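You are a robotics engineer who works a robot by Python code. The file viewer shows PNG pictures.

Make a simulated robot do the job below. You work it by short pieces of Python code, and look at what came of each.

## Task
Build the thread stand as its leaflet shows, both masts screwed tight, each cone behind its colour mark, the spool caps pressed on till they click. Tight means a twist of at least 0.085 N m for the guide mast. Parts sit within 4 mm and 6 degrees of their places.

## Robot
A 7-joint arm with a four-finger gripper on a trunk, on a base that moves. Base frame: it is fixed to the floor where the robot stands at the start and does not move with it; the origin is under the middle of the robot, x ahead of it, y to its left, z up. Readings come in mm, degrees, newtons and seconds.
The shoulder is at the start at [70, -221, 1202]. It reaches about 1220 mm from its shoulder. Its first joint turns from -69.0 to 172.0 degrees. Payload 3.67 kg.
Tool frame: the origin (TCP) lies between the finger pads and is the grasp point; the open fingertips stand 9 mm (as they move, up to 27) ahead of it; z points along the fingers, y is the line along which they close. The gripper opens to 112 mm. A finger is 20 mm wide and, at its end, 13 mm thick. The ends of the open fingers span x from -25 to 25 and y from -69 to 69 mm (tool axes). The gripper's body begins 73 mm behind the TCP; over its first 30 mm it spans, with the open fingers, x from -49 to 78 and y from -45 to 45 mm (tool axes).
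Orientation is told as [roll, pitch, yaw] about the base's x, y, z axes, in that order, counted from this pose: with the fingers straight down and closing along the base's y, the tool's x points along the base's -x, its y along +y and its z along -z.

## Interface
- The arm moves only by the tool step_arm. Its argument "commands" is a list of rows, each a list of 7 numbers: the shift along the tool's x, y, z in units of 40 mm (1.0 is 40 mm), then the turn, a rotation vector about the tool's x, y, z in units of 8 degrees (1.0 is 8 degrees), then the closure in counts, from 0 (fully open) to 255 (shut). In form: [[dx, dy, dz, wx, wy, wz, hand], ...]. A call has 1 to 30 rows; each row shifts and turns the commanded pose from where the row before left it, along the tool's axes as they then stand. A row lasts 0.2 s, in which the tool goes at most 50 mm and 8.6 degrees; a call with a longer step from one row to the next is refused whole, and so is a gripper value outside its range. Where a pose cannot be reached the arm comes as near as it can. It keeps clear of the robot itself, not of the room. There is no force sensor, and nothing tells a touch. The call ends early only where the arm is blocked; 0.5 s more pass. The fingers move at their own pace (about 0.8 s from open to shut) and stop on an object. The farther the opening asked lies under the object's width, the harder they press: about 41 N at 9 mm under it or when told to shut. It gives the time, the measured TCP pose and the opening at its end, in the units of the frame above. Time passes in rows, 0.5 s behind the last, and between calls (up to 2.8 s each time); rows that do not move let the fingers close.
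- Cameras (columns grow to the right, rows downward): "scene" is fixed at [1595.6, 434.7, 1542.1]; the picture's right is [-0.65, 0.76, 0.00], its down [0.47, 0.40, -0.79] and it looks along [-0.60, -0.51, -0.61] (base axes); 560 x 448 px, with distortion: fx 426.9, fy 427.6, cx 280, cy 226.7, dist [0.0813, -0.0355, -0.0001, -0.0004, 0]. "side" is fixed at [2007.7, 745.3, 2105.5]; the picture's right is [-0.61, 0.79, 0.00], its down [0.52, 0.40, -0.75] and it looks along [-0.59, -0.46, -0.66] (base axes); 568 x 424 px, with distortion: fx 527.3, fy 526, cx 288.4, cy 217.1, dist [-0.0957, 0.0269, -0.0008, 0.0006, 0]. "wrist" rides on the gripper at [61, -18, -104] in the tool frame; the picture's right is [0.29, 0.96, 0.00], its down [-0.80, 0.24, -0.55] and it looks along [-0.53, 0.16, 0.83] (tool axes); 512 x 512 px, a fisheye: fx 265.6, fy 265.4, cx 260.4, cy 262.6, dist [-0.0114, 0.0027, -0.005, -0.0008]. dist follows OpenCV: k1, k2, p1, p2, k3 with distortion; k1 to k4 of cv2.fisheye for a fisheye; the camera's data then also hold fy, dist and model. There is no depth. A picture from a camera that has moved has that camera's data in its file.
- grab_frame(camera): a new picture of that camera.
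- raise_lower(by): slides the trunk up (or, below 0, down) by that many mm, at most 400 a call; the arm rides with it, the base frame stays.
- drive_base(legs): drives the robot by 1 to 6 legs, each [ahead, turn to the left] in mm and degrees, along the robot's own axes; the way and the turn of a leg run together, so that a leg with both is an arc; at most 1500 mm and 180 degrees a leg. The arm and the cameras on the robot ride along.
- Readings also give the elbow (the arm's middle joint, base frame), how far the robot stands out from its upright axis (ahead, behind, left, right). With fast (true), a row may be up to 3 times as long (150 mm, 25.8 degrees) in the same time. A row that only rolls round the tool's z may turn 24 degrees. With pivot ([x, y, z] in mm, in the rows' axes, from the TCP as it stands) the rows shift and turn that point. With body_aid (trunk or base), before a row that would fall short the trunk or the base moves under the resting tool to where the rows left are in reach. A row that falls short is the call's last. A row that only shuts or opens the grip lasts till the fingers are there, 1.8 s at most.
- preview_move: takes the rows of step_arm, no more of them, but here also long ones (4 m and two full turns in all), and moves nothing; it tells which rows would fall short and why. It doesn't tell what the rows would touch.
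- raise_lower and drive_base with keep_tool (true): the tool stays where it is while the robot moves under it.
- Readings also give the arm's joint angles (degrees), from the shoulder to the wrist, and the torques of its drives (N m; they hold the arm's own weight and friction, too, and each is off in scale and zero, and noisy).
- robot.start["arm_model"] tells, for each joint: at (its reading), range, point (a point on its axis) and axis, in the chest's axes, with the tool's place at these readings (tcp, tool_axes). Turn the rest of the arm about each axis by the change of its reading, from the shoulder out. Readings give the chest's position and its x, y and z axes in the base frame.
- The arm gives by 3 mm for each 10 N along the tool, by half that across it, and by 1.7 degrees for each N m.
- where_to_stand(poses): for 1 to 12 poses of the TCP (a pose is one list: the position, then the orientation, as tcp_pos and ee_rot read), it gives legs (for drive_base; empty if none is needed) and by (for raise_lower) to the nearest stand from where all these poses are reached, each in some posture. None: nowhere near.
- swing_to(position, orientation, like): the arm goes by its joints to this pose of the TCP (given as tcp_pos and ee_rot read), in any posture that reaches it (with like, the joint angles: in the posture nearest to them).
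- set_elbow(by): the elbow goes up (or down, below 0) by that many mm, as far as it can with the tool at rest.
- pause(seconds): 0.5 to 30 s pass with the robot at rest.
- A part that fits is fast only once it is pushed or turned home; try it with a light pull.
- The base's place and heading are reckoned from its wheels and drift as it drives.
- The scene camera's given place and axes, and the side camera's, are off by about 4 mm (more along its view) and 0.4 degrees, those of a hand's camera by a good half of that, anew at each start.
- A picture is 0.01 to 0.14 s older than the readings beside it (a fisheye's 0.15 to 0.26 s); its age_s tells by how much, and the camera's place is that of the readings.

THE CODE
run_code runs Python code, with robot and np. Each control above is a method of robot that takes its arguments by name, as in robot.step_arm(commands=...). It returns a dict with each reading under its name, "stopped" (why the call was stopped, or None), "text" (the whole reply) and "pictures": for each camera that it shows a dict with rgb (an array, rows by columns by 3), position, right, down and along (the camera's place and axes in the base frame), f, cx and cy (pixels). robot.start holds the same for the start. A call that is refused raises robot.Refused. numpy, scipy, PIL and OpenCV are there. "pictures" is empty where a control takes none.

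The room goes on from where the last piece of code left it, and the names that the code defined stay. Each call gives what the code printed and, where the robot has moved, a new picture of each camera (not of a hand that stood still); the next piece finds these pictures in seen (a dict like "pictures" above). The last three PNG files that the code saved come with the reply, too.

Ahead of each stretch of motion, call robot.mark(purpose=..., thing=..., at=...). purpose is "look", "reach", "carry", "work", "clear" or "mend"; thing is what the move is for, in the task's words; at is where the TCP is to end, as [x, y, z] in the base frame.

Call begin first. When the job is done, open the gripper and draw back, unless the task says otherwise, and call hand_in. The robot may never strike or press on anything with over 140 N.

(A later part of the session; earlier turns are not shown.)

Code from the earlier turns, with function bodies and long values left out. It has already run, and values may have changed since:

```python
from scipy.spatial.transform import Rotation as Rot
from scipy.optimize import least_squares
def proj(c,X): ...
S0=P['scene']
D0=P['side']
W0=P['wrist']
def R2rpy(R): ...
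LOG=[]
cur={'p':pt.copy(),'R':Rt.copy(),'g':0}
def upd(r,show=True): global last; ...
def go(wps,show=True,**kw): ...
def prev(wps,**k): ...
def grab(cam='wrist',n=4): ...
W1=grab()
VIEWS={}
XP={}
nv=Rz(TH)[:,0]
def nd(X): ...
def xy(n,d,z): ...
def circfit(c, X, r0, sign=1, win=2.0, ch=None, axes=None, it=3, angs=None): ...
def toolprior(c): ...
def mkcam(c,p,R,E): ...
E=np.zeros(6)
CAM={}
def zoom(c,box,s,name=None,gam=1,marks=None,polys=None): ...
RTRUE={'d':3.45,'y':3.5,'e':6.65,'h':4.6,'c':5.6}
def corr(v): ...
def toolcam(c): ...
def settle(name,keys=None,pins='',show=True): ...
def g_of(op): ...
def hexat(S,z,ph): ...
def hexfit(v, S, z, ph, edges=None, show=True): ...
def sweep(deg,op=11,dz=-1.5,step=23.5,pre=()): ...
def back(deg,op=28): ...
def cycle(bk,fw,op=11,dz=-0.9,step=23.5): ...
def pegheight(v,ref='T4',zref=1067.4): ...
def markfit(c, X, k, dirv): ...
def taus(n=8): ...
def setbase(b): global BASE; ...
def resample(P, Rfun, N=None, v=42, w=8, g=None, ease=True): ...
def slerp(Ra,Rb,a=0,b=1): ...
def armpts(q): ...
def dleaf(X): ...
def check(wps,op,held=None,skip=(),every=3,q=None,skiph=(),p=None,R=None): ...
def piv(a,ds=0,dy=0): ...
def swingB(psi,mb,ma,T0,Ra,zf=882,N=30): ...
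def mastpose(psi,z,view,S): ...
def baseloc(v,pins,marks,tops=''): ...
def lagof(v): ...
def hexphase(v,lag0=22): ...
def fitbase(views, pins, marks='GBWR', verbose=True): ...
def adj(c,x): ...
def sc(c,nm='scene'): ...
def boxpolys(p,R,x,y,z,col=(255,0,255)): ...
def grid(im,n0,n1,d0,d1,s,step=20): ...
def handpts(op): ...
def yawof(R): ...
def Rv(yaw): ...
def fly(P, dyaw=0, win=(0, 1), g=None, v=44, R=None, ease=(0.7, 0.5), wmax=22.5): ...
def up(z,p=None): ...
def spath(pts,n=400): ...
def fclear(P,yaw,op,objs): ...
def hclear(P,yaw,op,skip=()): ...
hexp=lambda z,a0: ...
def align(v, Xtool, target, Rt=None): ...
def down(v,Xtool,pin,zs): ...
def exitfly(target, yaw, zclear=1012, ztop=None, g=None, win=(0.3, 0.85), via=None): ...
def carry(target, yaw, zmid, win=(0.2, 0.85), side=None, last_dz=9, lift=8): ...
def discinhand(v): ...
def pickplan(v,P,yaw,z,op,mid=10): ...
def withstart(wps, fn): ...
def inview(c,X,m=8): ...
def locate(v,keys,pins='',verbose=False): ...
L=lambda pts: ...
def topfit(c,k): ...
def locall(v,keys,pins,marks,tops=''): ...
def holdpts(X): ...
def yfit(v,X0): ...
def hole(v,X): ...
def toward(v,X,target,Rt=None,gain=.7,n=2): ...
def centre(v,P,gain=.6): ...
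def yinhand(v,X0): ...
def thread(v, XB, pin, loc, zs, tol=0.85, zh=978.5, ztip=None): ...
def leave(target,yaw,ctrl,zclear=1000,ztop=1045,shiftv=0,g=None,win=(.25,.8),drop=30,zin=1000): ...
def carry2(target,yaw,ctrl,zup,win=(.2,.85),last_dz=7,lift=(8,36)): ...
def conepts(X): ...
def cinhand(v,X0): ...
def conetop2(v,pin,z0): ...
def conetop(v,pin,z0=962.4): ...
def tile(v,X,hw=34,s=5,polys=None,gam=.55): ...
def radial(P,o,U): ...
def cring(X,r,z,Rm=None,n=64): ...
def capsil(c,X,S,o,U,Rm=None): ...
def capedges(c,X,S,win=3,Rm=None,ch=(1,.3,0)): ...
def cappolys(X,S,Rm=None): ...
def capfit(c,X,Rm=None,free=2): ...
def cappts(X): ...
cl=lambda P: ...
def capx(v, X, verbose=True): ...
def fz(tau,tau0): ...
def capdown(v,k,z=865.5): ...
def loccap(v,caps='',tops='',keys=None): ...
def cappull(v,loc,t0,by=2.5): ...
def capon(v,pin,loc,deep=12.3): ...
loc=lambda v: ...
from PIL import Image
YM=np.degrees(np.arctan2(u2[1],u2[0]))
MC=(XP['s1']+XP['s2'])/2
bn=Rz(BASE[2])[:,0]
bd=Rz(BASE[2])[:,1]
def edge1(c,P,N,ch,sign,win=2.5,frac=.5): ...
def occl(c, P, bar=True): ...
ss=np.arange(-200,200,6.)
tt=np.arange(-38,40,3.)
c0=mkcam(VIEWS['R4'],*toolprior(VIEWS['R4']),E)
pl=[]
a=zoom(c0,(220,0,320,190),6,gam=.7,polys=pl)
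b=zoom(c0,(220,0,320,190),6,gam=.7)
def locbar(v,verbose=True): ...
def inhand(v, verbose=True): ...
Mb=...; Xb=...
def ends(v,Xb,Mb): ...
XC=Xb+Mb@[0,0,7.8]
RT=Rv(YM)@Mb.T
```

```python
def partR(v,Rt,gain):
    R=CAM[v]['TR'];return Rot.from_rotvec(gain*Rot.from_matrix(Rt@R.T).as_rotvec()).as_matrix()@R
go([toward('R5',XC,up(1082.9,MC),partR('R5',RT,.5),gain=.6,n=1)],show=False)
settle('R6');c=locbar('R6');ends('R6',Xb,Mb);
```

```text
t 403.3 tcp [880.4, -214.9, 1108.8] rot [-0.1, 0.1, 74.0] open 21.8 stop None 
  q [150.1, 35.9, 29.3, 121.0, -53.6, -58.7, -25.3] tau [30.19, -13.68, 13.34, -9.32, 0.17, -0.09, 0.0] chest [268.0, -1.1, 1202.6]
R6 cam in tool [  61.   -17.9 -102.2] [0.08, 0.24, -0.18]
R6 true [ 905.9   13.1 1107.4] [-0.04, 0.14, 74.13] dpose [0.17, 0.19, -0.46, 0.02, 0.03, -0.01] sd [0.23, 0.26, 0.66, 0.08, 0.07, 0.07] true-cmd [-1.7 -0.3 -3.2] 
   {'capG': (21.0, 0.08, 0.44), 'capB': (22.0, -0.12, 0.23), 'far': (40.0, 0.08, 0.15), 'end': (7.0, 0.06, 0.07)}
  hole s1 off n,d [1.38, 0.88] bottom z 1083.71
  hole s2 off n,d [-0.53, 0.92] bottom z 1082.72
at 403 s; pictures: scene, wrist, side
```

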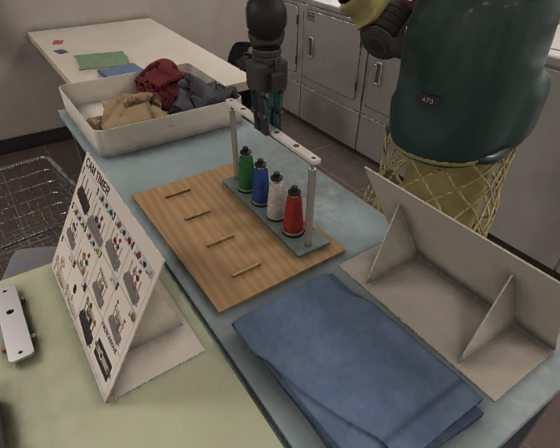

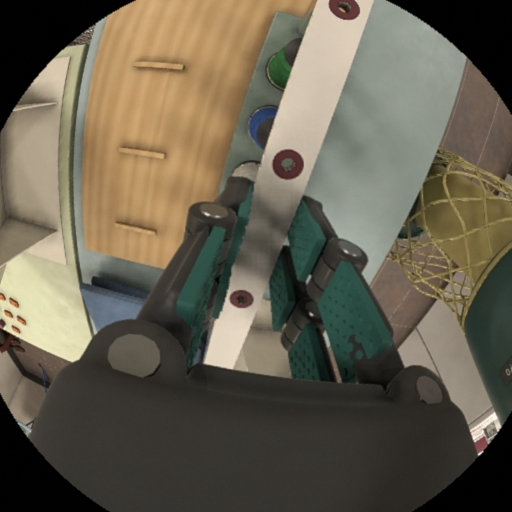

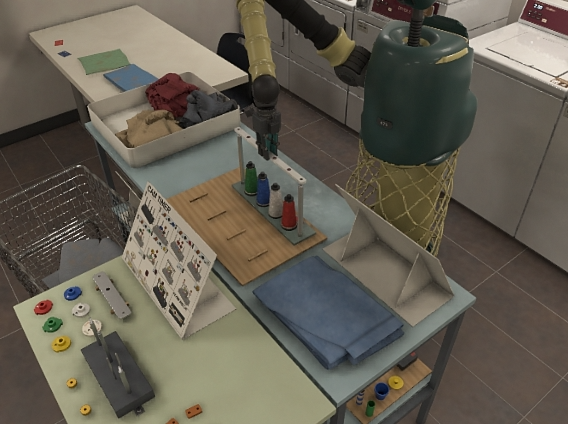

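```python
go([toward('R6',XC,up(1082.4,MC),partR('R6',RT,.6),gain=.7,n=1)],show=False)
settle('R7');c=locbar('R7');ends('R7',Xb,Mb);
```

```text
t 404.3 tcp [879.8, -216.2, 1106.3] rot [0.0, 0.1, 73.6] open 21.8 stop None 
  q [150.2, 35.9, 29.0, 121.1, -53.7, -58.5, -24.9] tau [30.41, -13.1, 13.64, -8.63, 0.22, -0.2, -0.02] chest [268.0, -1.1, 1202.6]
R7 cam in tool [  60.5  -17.5 -103.1] [0.08, 0.12, -0.11]
R7 true [ 905.8   11.9 1105.1] [0.02, 0.13, 73.68] dpose [0.3, -0.03, -0.7, 0.01, 0.01, 0.0] sd [0.22, 0.24, 0.68, 0.07, 0.07, 0.07] true-cmd [-1.5 -0.9 -4.7] 
   {'capG': (23.0, -0.01, 0.25), 'capB': (23.0, -0.04, 0.19), 'far': (39.0, 0.06, 0.09), 'end': (7.0, -0.01, 0.09)}
  hole s1 off n,d [-0.24, -0.35] bottom z 1081.41
  hole s2 off n,d [0.76, -0.38] bottom z 1080.46
at 404 s; pictures: scene, wrist, side
```

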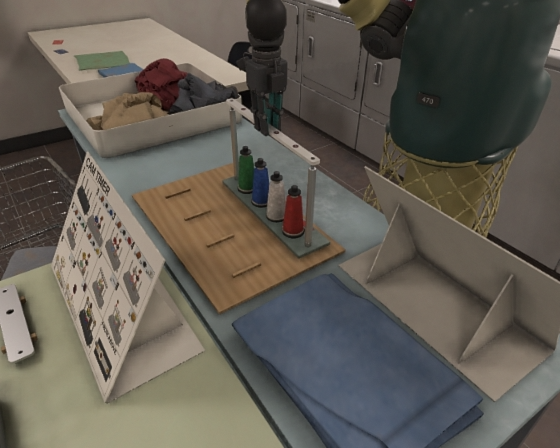

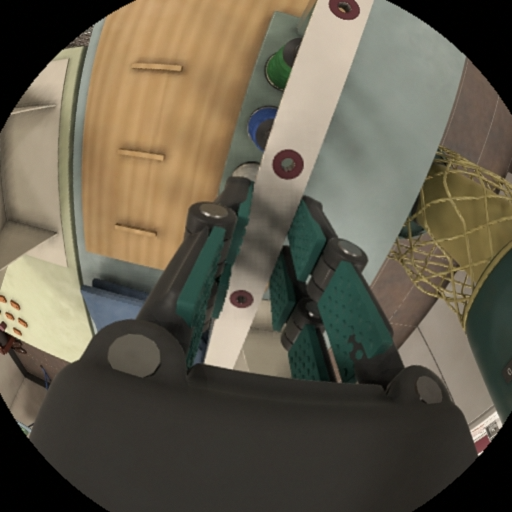

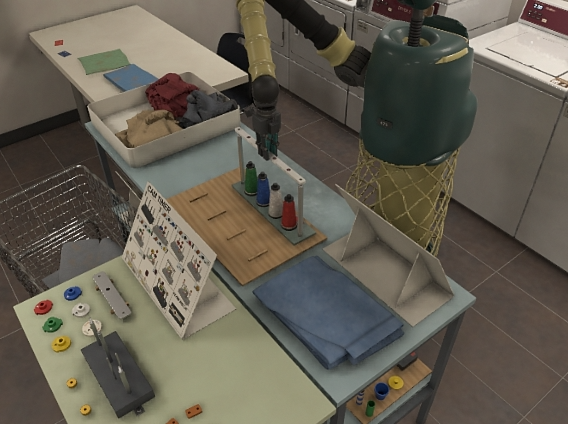

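```python
tb0=np.mean([L_['joint torques'] for L_ in LOG[-5:]],0)
p=cur['p'].copy();go([dict(p=p-[0,0,d],n=1) for d in(2,4.5,7.5)],show=False)
settle('R8');c=locbar('R8');Xb2,Mb2=inhand('R8',False);print(Xb2,np.degrees(Rot.from_matrix(Mb2).as_rotvec()).round(2));ends('R8',Xb2,Mb2);print('F',fz(last['joint torques'],tb0))
```

```text
t 405.7 tcp [881.0, -216.1, 1099.9] rot [0.0, 0.1, 73.6] open 21.8 stop None 
  q [149.7, 35.7, 28.7, 121.3, -54.2, -57.7, -24.7] tau [30.48, -13.31, 13.68, -9.93, 0.17, -0.03, -0.01] chest [268.0, -1.1, 1202.6]
R8 cam in tool [  61.9  -17.4 -103. ] [0.03, 0.15, -0.13]
R8 true [ 906.3   12.  1098.8] [0.04, 0.11, 73.69] dpose [-0.04, 0.4, -0.58, 0.02, 0.02, -0.01] sd [0.21, 0.25, 0.66, 0.08, 0.07, 0.07] true-cmd [-0.9 -0.8 -3.5] 
   {'capG': (22.0, 0.02, 0.22), 'capB': (21.0, -0.06, 0.13), 'far': (39.0, 0.05, 0.1), 'end': (7.0, 0.02, 0.05)}
[-0.4 -0.1 16.4] [ 0.  0. -0.]
  hole s1 off n,d [0.25, -0.25] bottom z 1075.0
  hole s2 off n,d [1.41, -0.29] bottom z 1074.26
F -0.10471285415331205
at 406 s; pictures: scene, wrist, side
```

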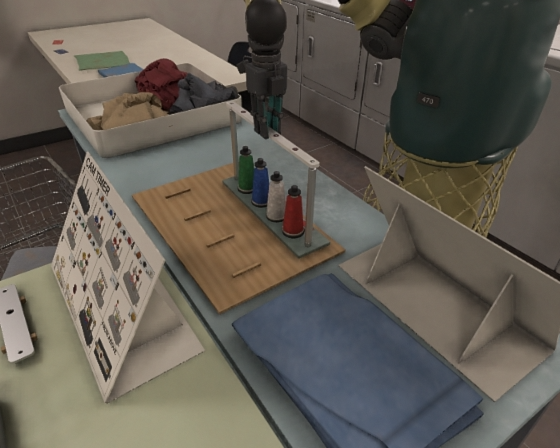

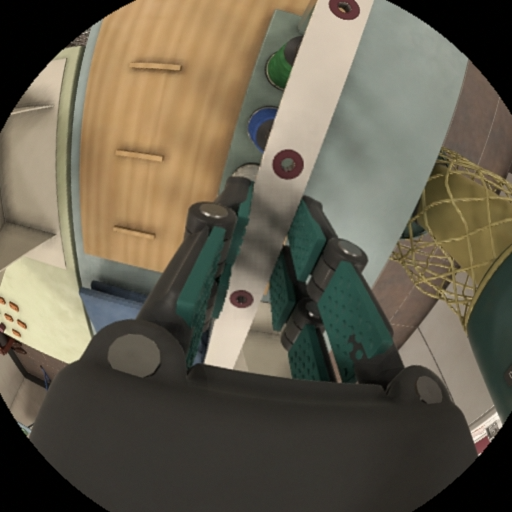

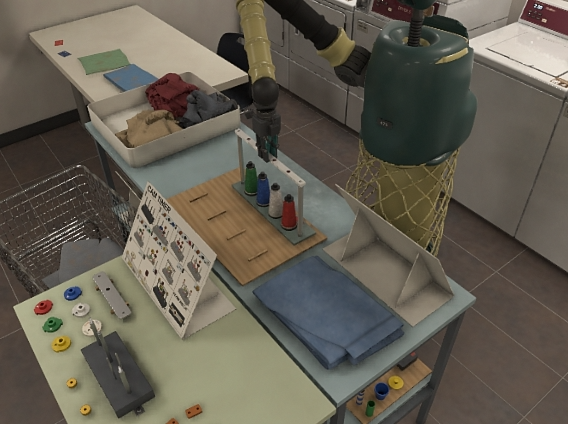

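```python
print(list(VIEWS.keys())[:30])
import glob,os
print(sorted(glob.glob('*.png'),key=os.path.getmtime))
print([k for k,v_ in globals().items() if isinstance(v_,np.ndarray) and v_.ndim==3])
```

```text
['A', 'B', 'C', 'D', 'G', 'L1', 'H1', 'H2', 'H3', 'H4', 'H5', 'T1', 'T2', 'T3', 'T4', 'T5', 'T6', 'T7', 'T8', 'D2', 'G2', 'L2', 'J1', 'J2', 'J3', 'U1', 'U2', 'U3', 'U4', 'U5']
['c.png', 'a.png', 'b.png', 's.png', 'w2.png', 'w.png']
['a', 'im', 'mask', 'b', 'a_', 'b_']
at 406 s; pictures: none, as the robot has not moved
```

```python
ims=[VIEWS[k]['rgb'] for k in ['A','B','C','D']]
Image.fromarray(np.vstack([np.hstack(ims[:2]),np.hstack(ims[2:])])).save('w.png')
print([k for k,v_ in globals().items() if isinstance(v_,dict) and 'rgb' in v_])
```

```text
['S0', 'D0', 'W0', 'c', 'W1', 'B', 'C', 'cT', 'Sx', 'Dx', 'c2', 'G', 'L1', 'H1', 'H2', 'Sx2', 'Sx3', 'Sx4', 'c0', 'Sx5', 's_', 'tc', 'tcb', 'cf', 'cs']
at 406 s; pictures: w.png
```

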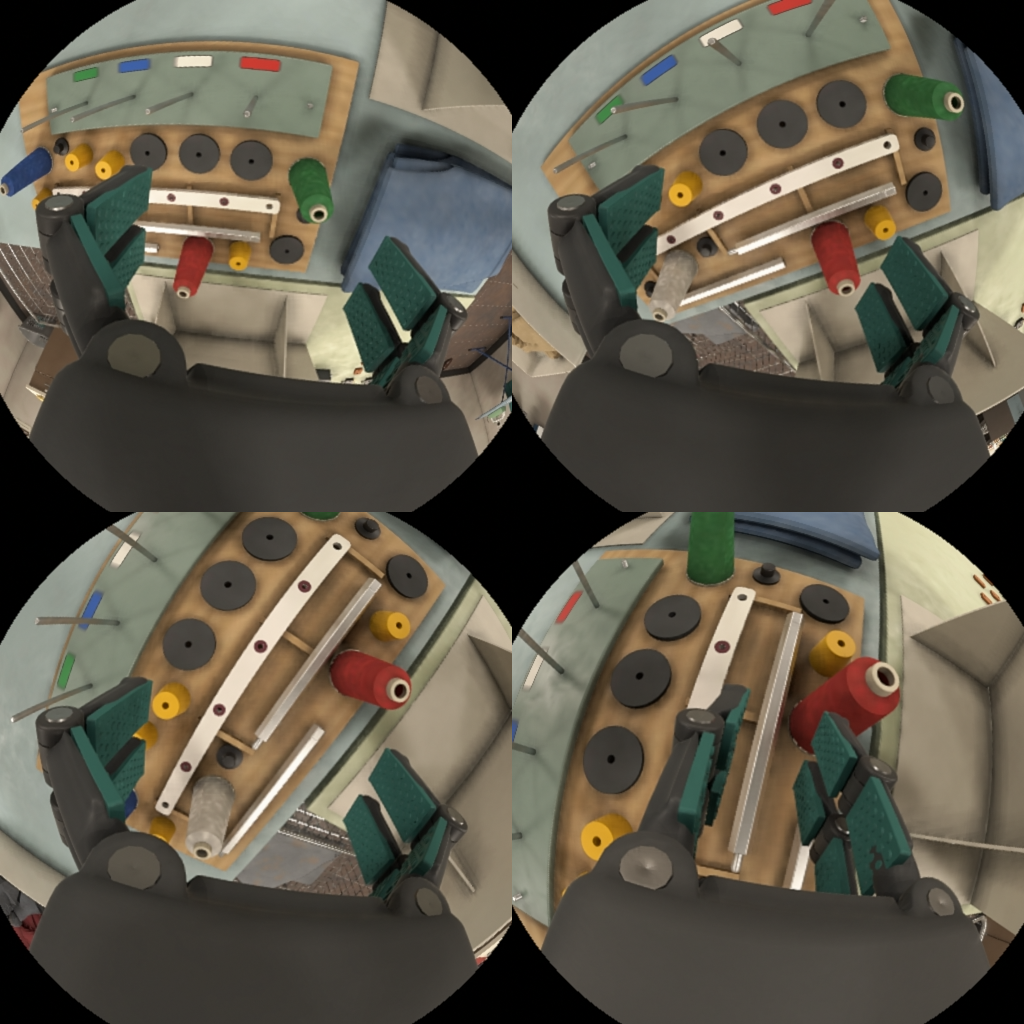

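```python
Image.fromarray(np.hstack([W0['rgb'],W1['rgb']])).resize((1600,800),Image.BICUBIC).save('w.png')
```

```text
at 406 s; pictures: w.png
```

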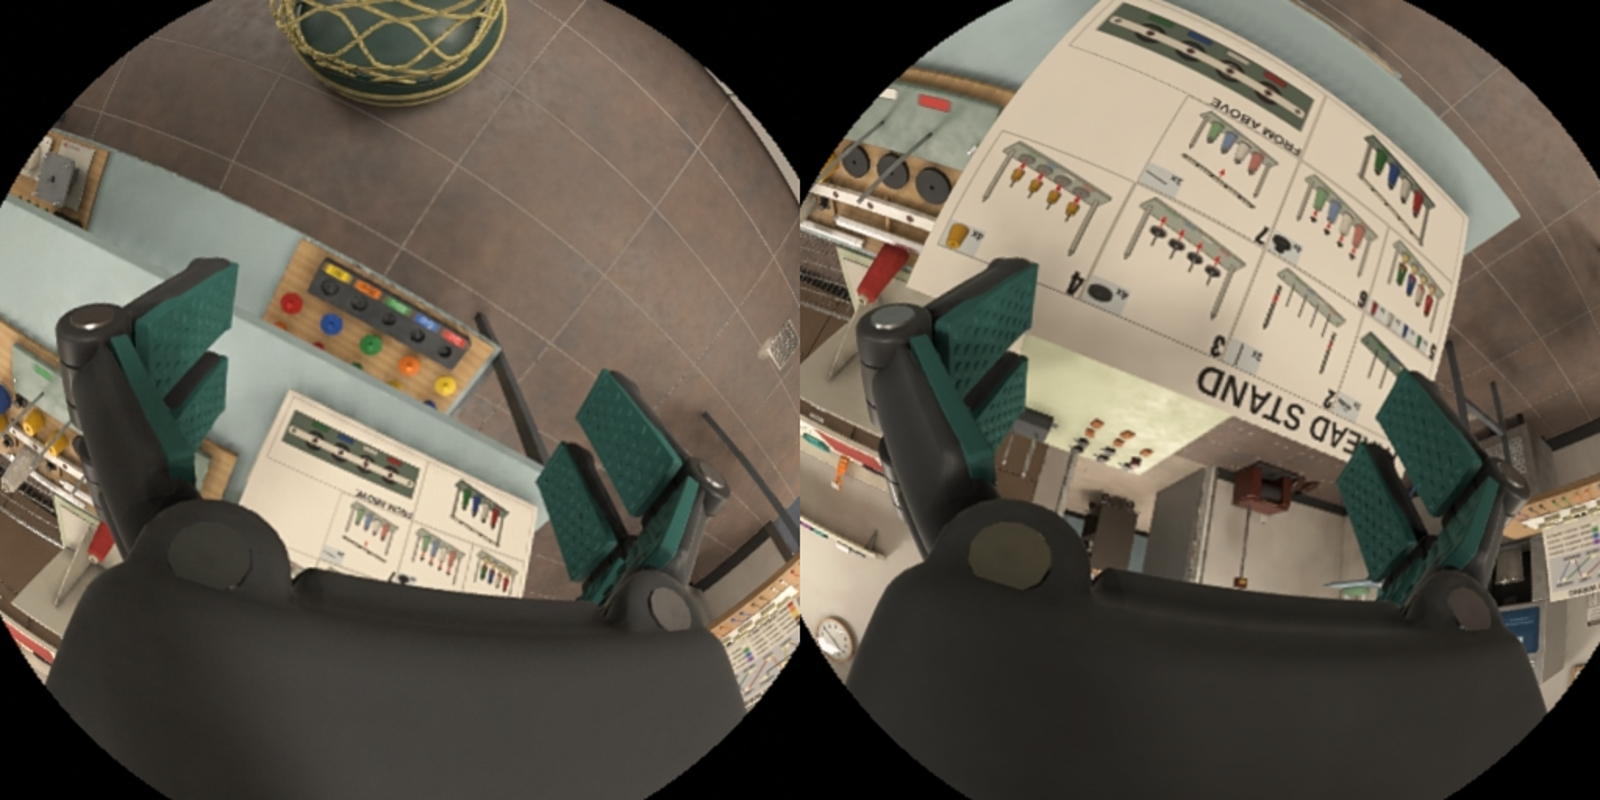

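```python
p=cur['p'].copy();go([dict(p=p-[0,0,d]-nv*.4*min(d/5,1),n=1) for d in(3.5,7)],show=False)
robot.mark(purpose='work',thing='guide bar',at=[float(x) for x in up(1065.5+24.2,MC)])
p=cur['p'].copy();go([dict(p=p-[0,0,d],n=1) for d in(2.8,5.6,8.2)],show=False)
settle('R9');c=locbar('R9');Xb2,Mb2=inhand('R9',False);print(Xb2,np.degrees(Rot.from_matrix(Mb2).as_rotvec()).round(2));ends('R9',Xb2,Mb2);print('F',fz(last['joint torques'],tb0))
```

```text
t 407.7 tcp [879.4, -215.9, 1089.8] rot [0.0, 0.1, 73.7] open 21.8 stop None 
  q [149.0, 35.3, 28.3, 121.5, -54.7, -56.6, -24.3] tau [24.61, -12.76, 9.9, -4.7, 0.02, 0.09, 0.0] chest [266.7, -1.4, 1202.0]
R9 cam in tool [  60.8  -19.6 -104.4] [-0.03, 0.08, -0.12]
R9 true [ 905.8   13.  1089.4] [0.0, 0.06, 73.74] dpose [0.05, 1.06, -0.61, 0.02, -0.01, -0.03] sd [0.21, 0.25, 0.66, 0.08, 0.06, 0.07] true-cmd [-1.1  0.2  2.3] 
   {'capG': (22.0, 0.13, 0.5), 'capB': (21.0, -0.06, 0.22), 'far': (39.0, -0.02, 0.09), 'end': (7.0, 0.03, 0.08)}
[-0.4 -0.1 16.4] [0. 0. 0.]
  hole s1 off n,d [-0.1, 0.77] bottom z 1065.44
  hole s2 off n,d [0.78, 0.74] bottom z 1065.03
F 12.31414625453859
at 408 s; pictures: scene, wrist, side
```

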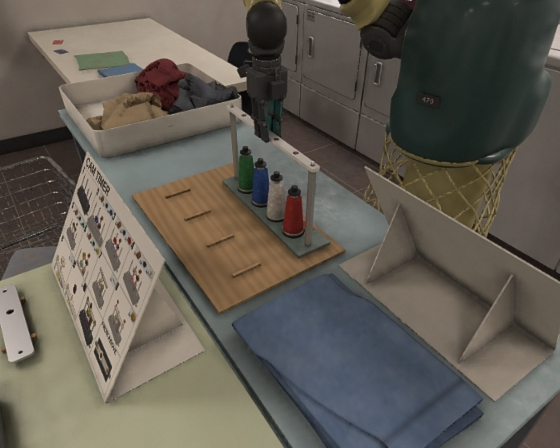

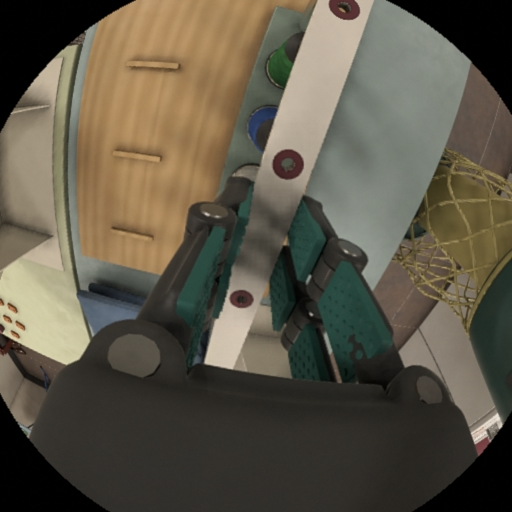

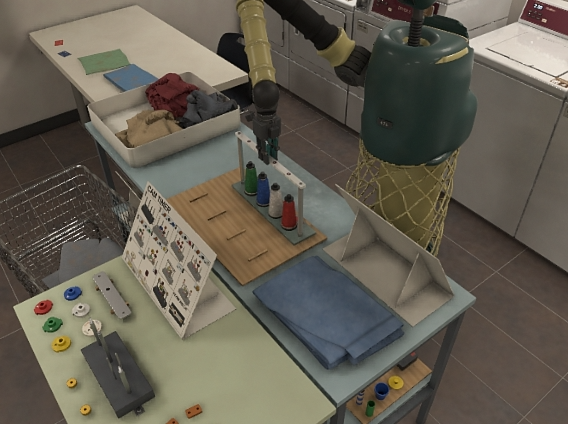

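```python
OFF=xy(-1,-.5,-3.5)-xy(0,0,0)
p=cur['p'].copy();p1=p+[0,0,5.0]
F_=xy(915,-40,1225)
Wc=[dict(p=p1+[0,0,18],n=1),dict(p=p1+[0,0,48],n=1)]+[dict(p=(p1+[0,0,48])*(1-s_)+up(F_[2],p1*(1-s_**1.5)+F_*s_**1.5)*0+np.r_[(F_[:2]-p1[:2])*s_**1.6+p1[:2]*s_,F_[2]*s_],n=1,g=0.) for s_ in(.42,.75,.93,1.)]
check(Wc,60,every=1)
r_=prev([dict(p=p1,n=1)]+Wc);print(r_)
```

```text
0 [ 907.   13. 1110.] [ 0.  0. 74.] step 23 0.0 q [150.  36.  29. 121. -53. -59. -26.] hand (104, 'capB') held (999, '') arm (207, 'mastB') elbow z 1562.0
1 [ 907.   13. 1140.] [ 0.  0. 74.] step 30 0.0 q [152.  36.  30. 119. -51. -62. -27.] hand (134, 'capW') held (999, '') arm (230, 'mastB') elbow z 1569.0
2 [ 909.   -0. 1176.] [ 0.  0. 74.] step 38 0.0 q [155.  38.  31. 118. -49. -66. -29.] hand (155, 'mastA') held (999, '') arm (252, 'mastA') elbow z 1572.0
3 [ 912.  -21. 1204.] [ 0.  0. 74.] step 35 0.0 q [158.  40.  30. 117. -48. -70. -31.] hand (153, 'mastA') held (999, '') arm (267, 'mastA') elbow z 1572.0
4 [ 914.  -34. 1219.] [ 0.  0. 74.] step 21 0.0 q [159.  41.  30. 116. -48. -72. -33.] hand (153, 'mastA') held (999, '') arm (276, 'mastA') elbow z 1570.0
5 [ 915.  -40. 1225.] [ 0.  0. 74.] step 8 0.0 q [160.  41.  30. 116. -48. -72. -33.] hand (153, 'mastA') held (999, '') arm (279, 'mastA') elbow z 1569.0
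min joint margin 10 hand (104, 'capB') held (999, '') arm (207, 'mastB') leaflet 234.0
7 every row is in reach
None
at 408 s; pictures: scene, wrist, side
```

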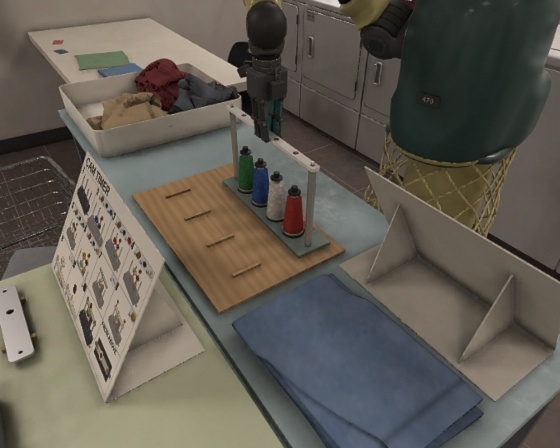

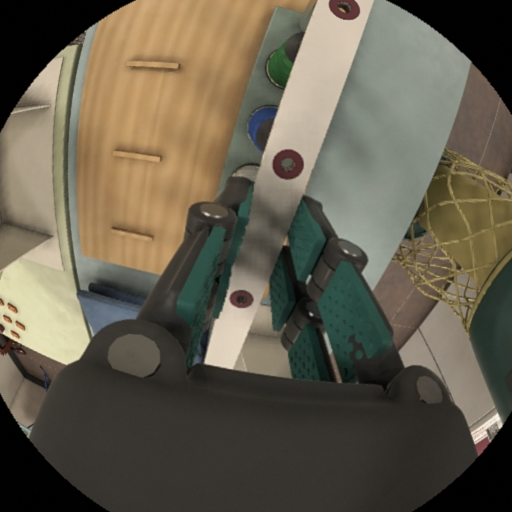

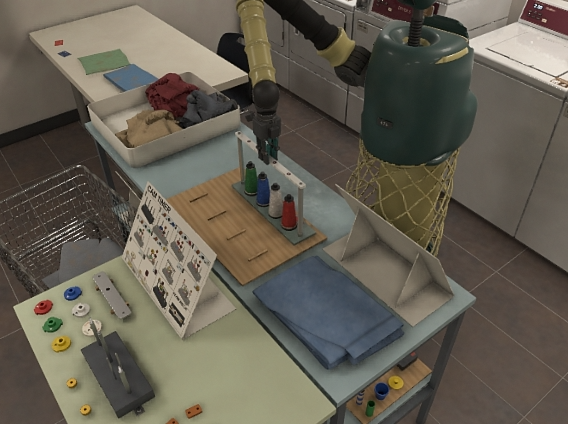

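```python
robot.mark(purpose='clear',thing='guide bar',at=[float(x) for x in F_+OFF])
go([dict(p=p1,n=1),dict(g=g_of(38))]+Wc)
c=settle('Z1')
c0=mkcam(VIEWS['Z1'],*toolprior(VIEWS['Z1']),E);CAM['Z1']=c0;print(nd(c0['Tp']))
Image.fromarray(VIEWS['Z1']['rgb']).resize((1280,1280),Image.BICUBIC).save('w.png')
s=grab('scene',4);zoom(s,(200,80,350,270),6,'s.png',gam=.85)
```

```text
t 410.1 tcp [873.2, -267.7, 1222.8] rot [0.3, 0.0, 73.7] open 111.4 stop None 
  q [160.0, 41.3, 29.3, 116.3, -47.9, -72.2, -32.8] tau [25.47, -18.76, 14.86, -10.99, 0.06, -0.17, 0.06] chest [267.7, -0.1, 1201.2]
  err [-2.4  0.9 -2.2] [ 0.  0. -0.] rows 8
t 410.6 tcp [873.1, -267.6, 1222.8] rot [0.3, 0.0, 73.7] open 111.4 stop None 
  q [160.0, 41.3, 29.3, 116.3, -47.9, -72.2, -32.8] tau [25.91, -18.61, 15.0, -10.67, 0.18, -0.18, -0.06] chest [267.6, -0.1, 1201.2]
Z1 cam in tool [  60.6  -18.3 -102.8] [0.12, -0.04, 0.0]
[ 912.5  -39.7 1222.1]
scene frame std 0.6037935 pos [array([1595.6,  434.7, 1542.1]), array([1595.6,  434.7, 1542.1])]
at 411 s; pictures: scene, wrist, side, w.png, s.png
```

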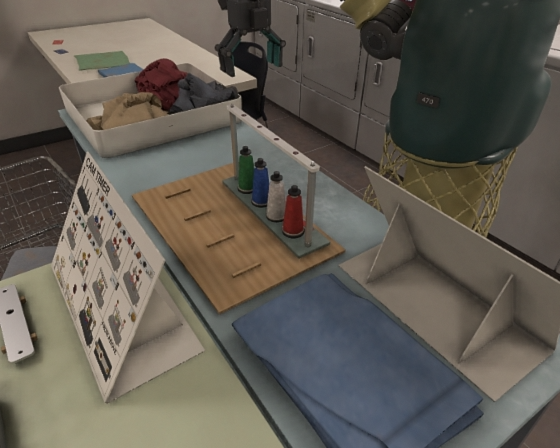

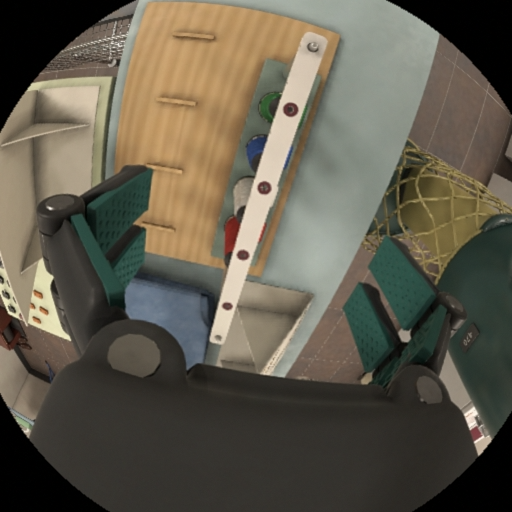

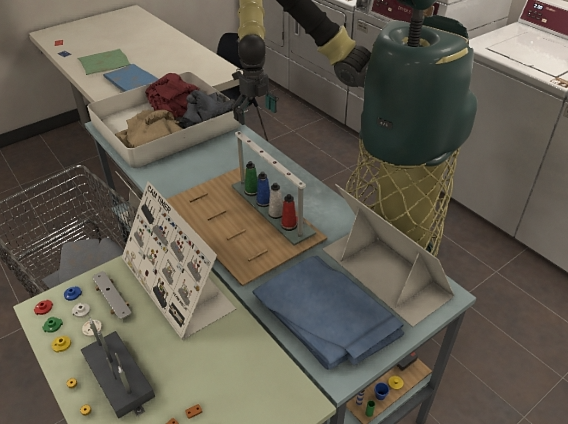

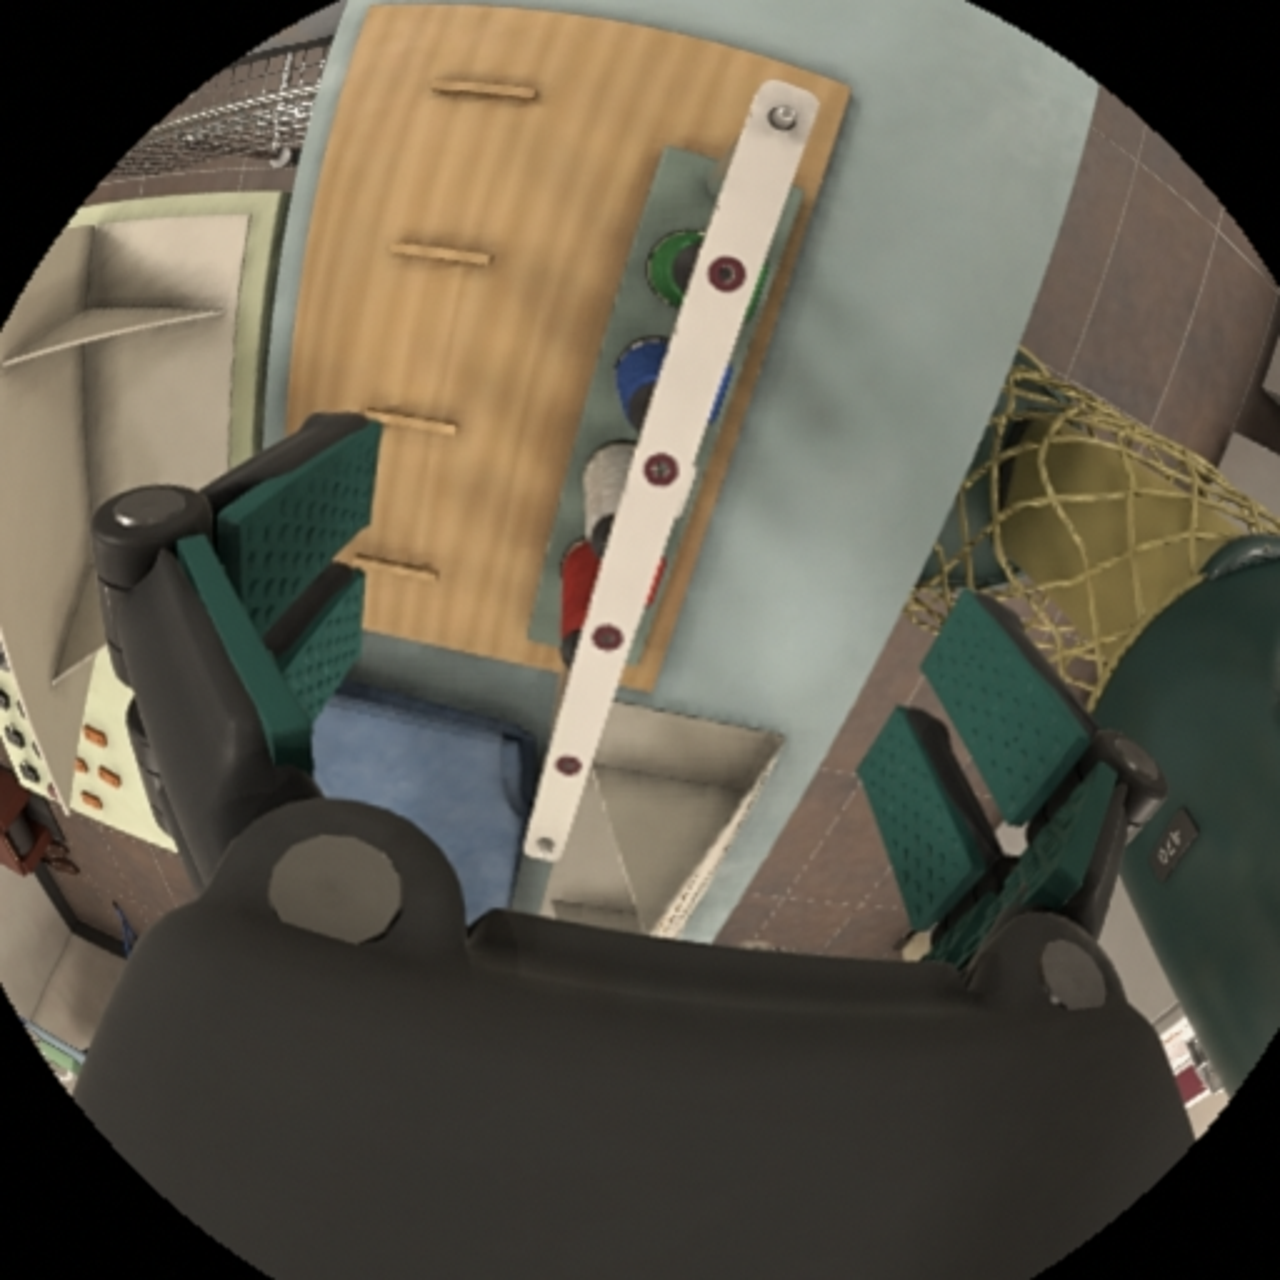

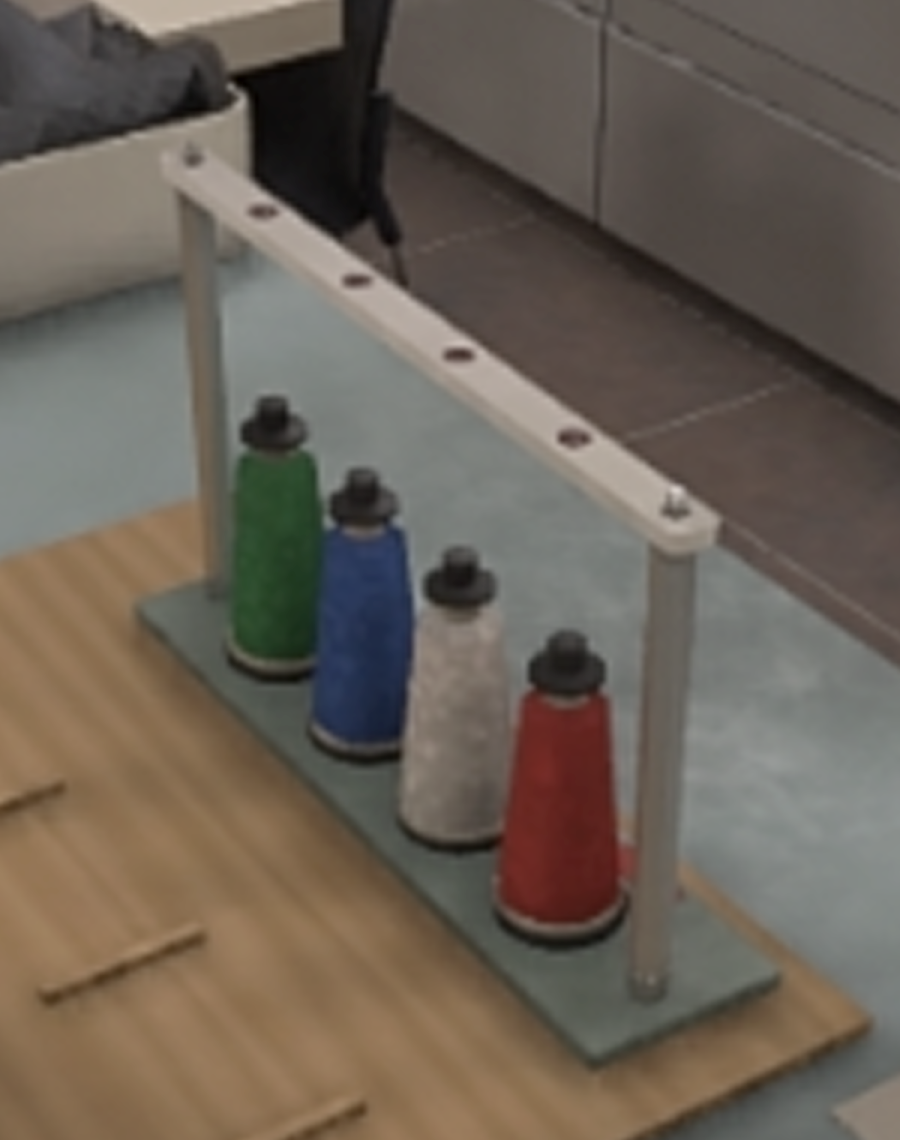

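```python
for x_ in(-120,-40,40,120):
    X0=up(1073.3,MC)+bd*x_;X,r,e=circfit(c0,X0,RTRUE['e'],1,3,None,it=3);print('eyelet',x_,'off n,d',nd(X-X0)[:2].round(1),'r',round(r,2))
print(S0['rgb'].shape,s['rgb'].shape)
d_=grab('side',2)
A_=np.hstack([S0['rgb'],np.clip(s['rgb'],0,255).astype(np.uint8)]);B_=np.hstack([D0['rgb'],np.clip(d_['rgb'],0,255).astype(np.uint8)])
Image.fromarray(np.vstack([A_,B_[:,:A_.shape[1]]])).save('w.png')
# caps: fit the height in the scene picture
cs_=dict(s)
for k in 'GBWR':
    try:
        X,e=capfit(cs_,up(963.7,XP['p'+k]),free=2);print(k,nd(X-up(963.7,XP['p'+k])).round(1),round(e,2))
    except Exception as ex: print(k,ex)
pl=[]
for k in 'GBWR':
    for r,z,col in((15.9,963.7,(255,0,255)),(7.7,981,(0,255,255))): pl.append((cring(up(z,XP['p'+k]),r,0),col))
zoom(s,(228,138,310,205),12,'s.png',gam=.8,polys=pl);
```

```text
eyelet -120 off n,d [-0.1  1.1] r 6.71
eyelet -40 off n,d [0.2 0.9] r 6.66
eyelet 40 off n,d [0.5 0.9] r 6.63
eyelet 120 off n,d [0.7 0.8] r 6.54
(448, 560, 3) (448, 560, 3)
side frame std 0.40009427 pos [array([2007.7,  745.3, 2105.5]), array([2007.7,  745.3, 2105.5])]
G [-4.3 -5.9  0. ] 0.57
B [-15.3 -20.5   0. ] 0.29
W [-14.7 -20.7   0. ] 0.13
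R [-14.7 -19.8   0. ] 0.15
at 411 s; pictures: w.png, s.png
```

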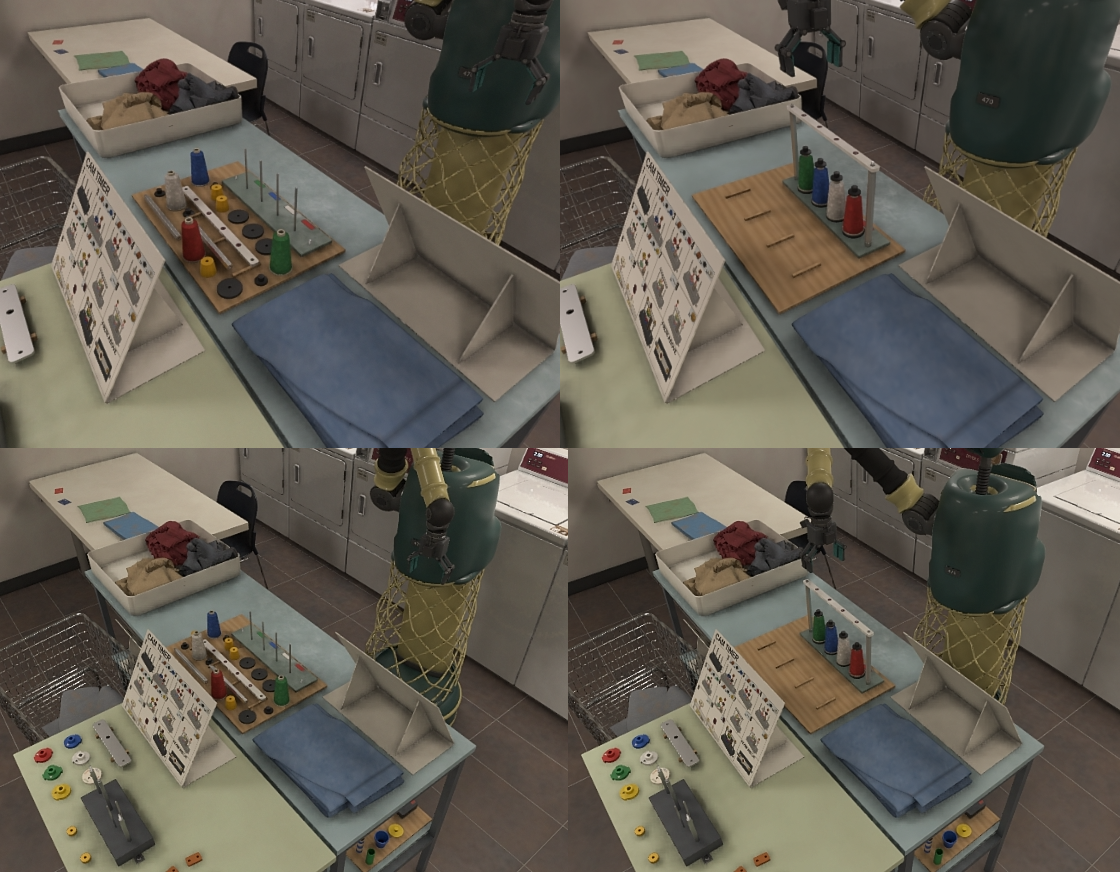

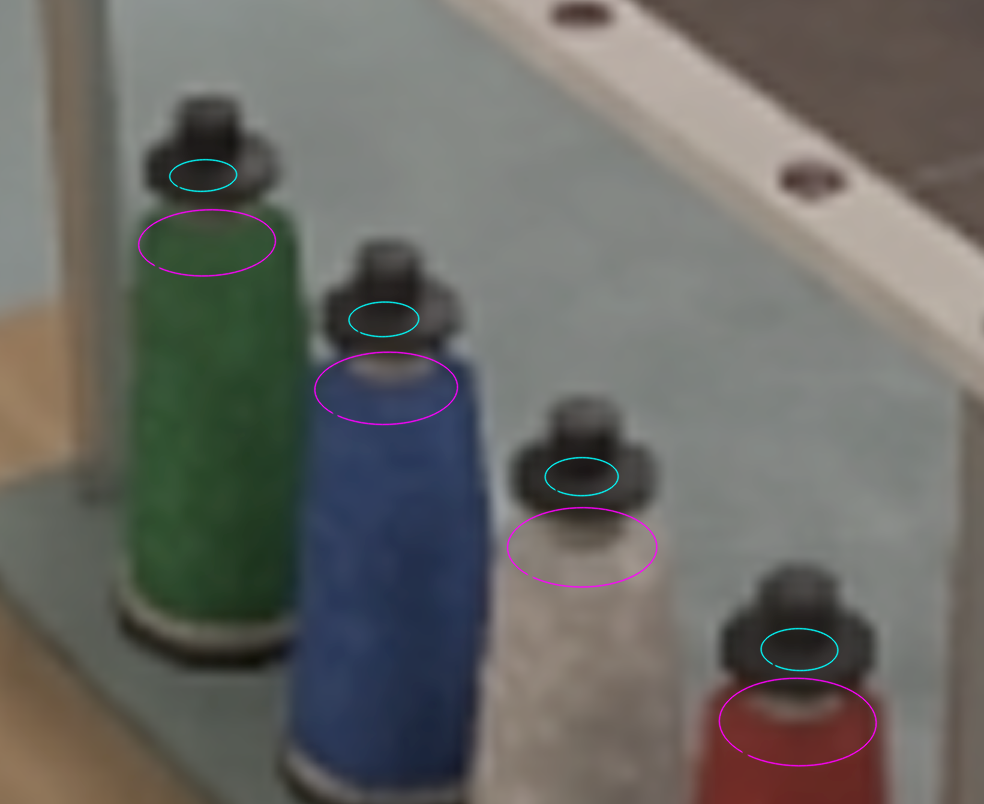

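```python
P_=[];Q_=[]
for x_,q in zip((-120,-40,40,120),((263,211),(356,280),(458,354),(573,437))):
    X0=up(1073.3,MC)+bd*x_;q=(np.array(q)+.5)/6-.5+[200,80];P_.append(X0);Q_.append(q)
for X0,q in((up(843.9,MC)+bn*42+bd*204.5,(592,1054)),(up(843.9,MC)+bn*42-bd*204.5,(136,603))):
    P_.append(X0);Q_.append((np.array(q)+.5)/6-.5+[200,80])
P_=np.array(P_);Q_=np.array(Q_);print('raw offsets px',(Q_-proj(s,P_)).round(1).tolist())
f_=least_squares(lambda t:np.r_[(proj(s,P_+t)-Q_).ravel()/.3,t/15],np.zeros(3));t_=f_.x;print(t_,(f_.fun[:12]*.3).round(1))
s2_=dict(s);s2_['position']=s['position']-t_
for k in 'GBWR':
    X,e=capfit(s2_,up(963.7,XP['p'+k]),free=2);dq=proj(s2_,X)[0]-proj(s2_,up(963.7,XP['p'+k]))[0];vz=proj(s2_,up(964.7,XP['p'+k]))[0]-proj(s2_,up(963.7,XP['p'+k]))[0]
    print(k,'height off',round(float(dq@vz/(vz@vz)),1),'e',round(e,2))
zoom(s2_,(228,138,310,205),12,'s.png',gam=.8,polys=pl);
```

```text
raw offsets px [[0.8, -5.7], [0.6, -5.3], [0.2, -5.2], [0.1, -4.9], [-0.6, -5.0], [1.2, -5.1]]
[-8.6 -6.2  8.8] [-0.5  0.8 -0.2  0.2  0.2 -0.2  0.2 -0.8  0.8 -0.6 -0.8  0.8]
G height off 2.9 e 0.07
B height off 1.6 e 0.08
W height off 0.2 e 0.11
R height off 0.3 e 0.08
at 411 s; pictures: s.png
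```

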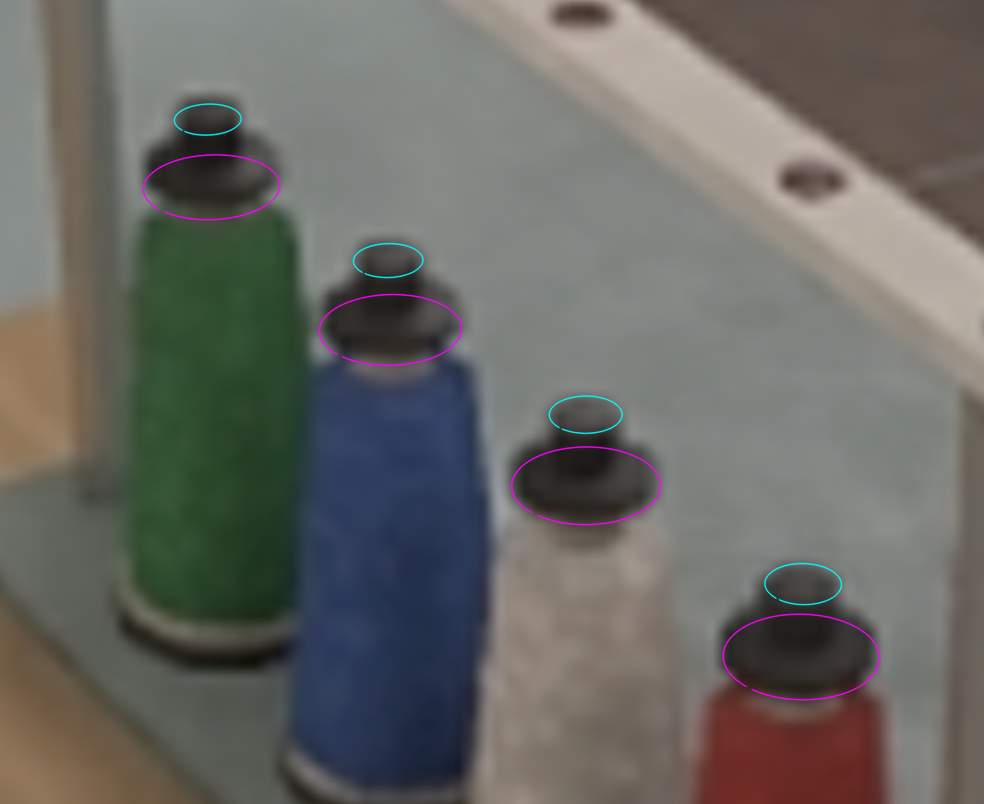

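```python
Q2=Q_.copy()
for i in range(4):
    X,r,e=circfit(s2_,P_[i],6.9,1,5,None,it=4);Q2[i]=proj(s2_,X)[0]
def cam6(x):
    d=dict(s);M=Rot.from_rotvec(np.radians(x[3:])).as_matrix();c_=up(950,MC)
    d['position']=c_+M@(s['position']-c_)+x[:3]
    for k in('right','down','along'): d[k]=M@s[k]
    return d
sg=np.array([.15]*4+[.5]*2)[:,None]
f_=least_squares(lambda x:np.r_[((proj(cam6(x),P_)-Q2)/sg).ravel(),x[:3]/15,x[3:]/np.array([.5,.5,1.])],np.zeros(6));s3_=cam6(f_.x);print(f_.x.round(2),(proj(s3_,P_)-Q2).round(1).tolist())
for k in 'GBWR':
    X0=up(963.7,XP['p'+k]);X,e=capfit(s3_,X0,free=2);dq=proj(s3_,X)[0]-proj(s3_,X0)[0];vz=proj(s3_,X0+[0,0,1])[0]-proj(s3_,X0)[0]
    print(k,'height off (scene)',round(float(dq@vz/(vz@vz)),1))
for v,ks in(('K2c','G'),('K2dq','G'),('K4c','B'),('K4dq','B'),('K1c','W'),('K1eq','W')):
    for k in ks:
        X0=up(963.7,XP['p'+k]);X,e=capfit(CAM[v],X0,free=3);print(v,k,nd(X-X0).round(1),round(e,2))
for v in('K3p3','K3p4','K3q','K2dp2','K2dq','K4dp','K4dq','K1ep','K1eq'):
    if v in CAM: print(v,'TCP z',CAM[v]['Tp'][2].round(1),'reading',VIEWS[v]['tp'][2].round(1))
for v,k in(('K3a','k3'),('K2a','k2'),('K4a','k4'),('K1a','k1')): print(v,'grasp depth',(CAM[v]['Tp'][2]-831.9).round(1))
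```

```text
[  6.1   3.6 -11.    0.5  -0.5   0.7] [[-0.0, 0.1], [0.0, -0.1], [0.2, 0.1], [-0.1, -0.1], [0.0, 0.4], [-0.3, -0.3]]
G height off (scene) 1.0
B height off (scene) 1.0
W height off (scene) 0.9
R height off (scene) 2.5
K2c G [0.  0.  0.6] 0.08
K2dq G [-0.  -0.   0.3] 0.08
K4c B [-0.1 -0.   0.5] 0.07
K4dq B [-0.   0.   0.6] 0.07
K1c W [-0.   0.   0.6] 0.06
K1eq W [0.  0.  0.8] 0.05
K3p3 TCP z 997.4 reading 997.4
K3p4 TCP z 997.5 reading 997.4
K3q TCP z 998.0 reading 997.4
K2dp2 TCP z 997.5 reading 998.3
K2dq TCP z 997.7 reading 998.3
K4dp TCP z 999.8 reading 999.7
K4dq TCP z 999.9 reading 999.7
K1ep TCP z 997.4 reading 997.2
K1eq TCP z 997.7 reading 997.3
K3a grasp depth 33.9
K2a grasp depth 33.5
K4a grasp depth 35.5
K1a grasp depth 32.5
at 411 s; pictures: none, as the robot has not moved
```

```python
for v in('K3e','K3p0','K3p1','K3p2','K3p3','K3p4','K3q','K2d0','K2dp','K2dp2','K2dq','K4d0','K4dp','K4dq','K1e0','K1ep','K1eq'):
    dep={'K3':33.9,'K2':33.5,'K4':35.5,'K1':32.5}[v[:2]]
    print(v,'cmd-bottom',(VIEWS[v]['cp'][2]-dep).round(1),'read-bottom',(VIEWS[v]['tp'][2]-dep).round(1),'true-bottom',(CAM[v]['Tp'][2]-dep).round(1) if v in CAM else None)
s8=grab('scene',8);s3_['rgb']=s8['rgb']
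for k in [k for k in s3_ if k.startswith('_f')]: del s3_[k]
def vedge(c,X,ch,sign,half=3,win=5,wd=None):
    rt=np.cross(X-c['position'],[0,0,1.]);rt/=np.linalg.norm(rt);P=X+np.linspace(-half,half,7)[:,None]*rt
    e,g=edge1(c,P,np.tile([0,0,1.],(7,1)),ch,sign,win,.3);return e.mean()
for k in 'GBWR':
    X0=up(963.7,XP['p'+k]);f=X0-s3_['position'];f[2]=0;f/=np.linalg.norm(f)
    a=vedge(s3_,up(981,X0)+f*7.5,(1,1,1),1)
    b=vedge(s3_,up(843.9,X0)-f*25,(1,1,1),-1,6)
    print(k,'knob top far edge',a.round(2),'disc foot',b.round(2),'diff',(a-b).round(2))
zoom(s3_,(270,175,320,245),14,'s.png',gam=.7);
```

```text
K3e cmd-bottom 970.7 read-bottom 966.3 true-bottom 967.0
K3p0 cmd-bottom 968.2 read-bottom 965.2 true-bottom 965.0
K3p1 cmd-bottom 965.7 read-bottom 964.9 true-bottom 964.7
K3p2 cmd-bottom 962.7 read-bottom 963.5 true-bottom 964.9
K3p3 cmd-bottom 959.7 read-bottom 963.5 true-bottom 963.5
K3p4 cmd-bottom 959.7 read-bottom 963.5 true-bottom 963.6
K3q cmd-bottom 969.5 read-bottom 963.5 true-bottom 964.1
K2d0 cmd-bottom 970.1 read-bottom 967.0 true-bottom None
K2dp cmd-bottom 959.8 read-bottom 964.8 true-bottom 964.1
K2dp2 cmd-bottom 956.3 read-bottom 964.8 true-bottom 964.0
K2dq cmd-bottom 970.8 read-bottom 964.8 true-bottom 964.2
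K4d0 cmd-bottom 969.3 read-bottom 966.9 true-bottom None
K4dp cmd-bottom 957.0 read-bottom 964.2 true-bottom 964.3
K4dq cmd-bottom 970.3 read-bottom 964.2 true-bottom 964.4
K1e0 cmd-bottom 969.7 read-bottom 967.9 true-bottom None
K1ep cmd-bottom 957.4 read-bottom 964.7 true-bottom 964.9
K1eq cmd-bottom 971.1 read-bottom 964.8 true-bottom 965.2
scene frame std 0.6910059 pos [array([1595.6,  434.7, 1542.1]), array([1595.6,  434.7, 1542.1])]
G knob top far edge 0.14 disc foot -0.51 diff 0.65
B knob top far edge 0.32 disc foot -1.2 diff 1.53
W knob top far edge 0.69 disc foot -1.46 diff 2.15
R knob top far edge 1.94 disc foot -1.83 diff 3.77
at 411 s; pictures: s.png
```

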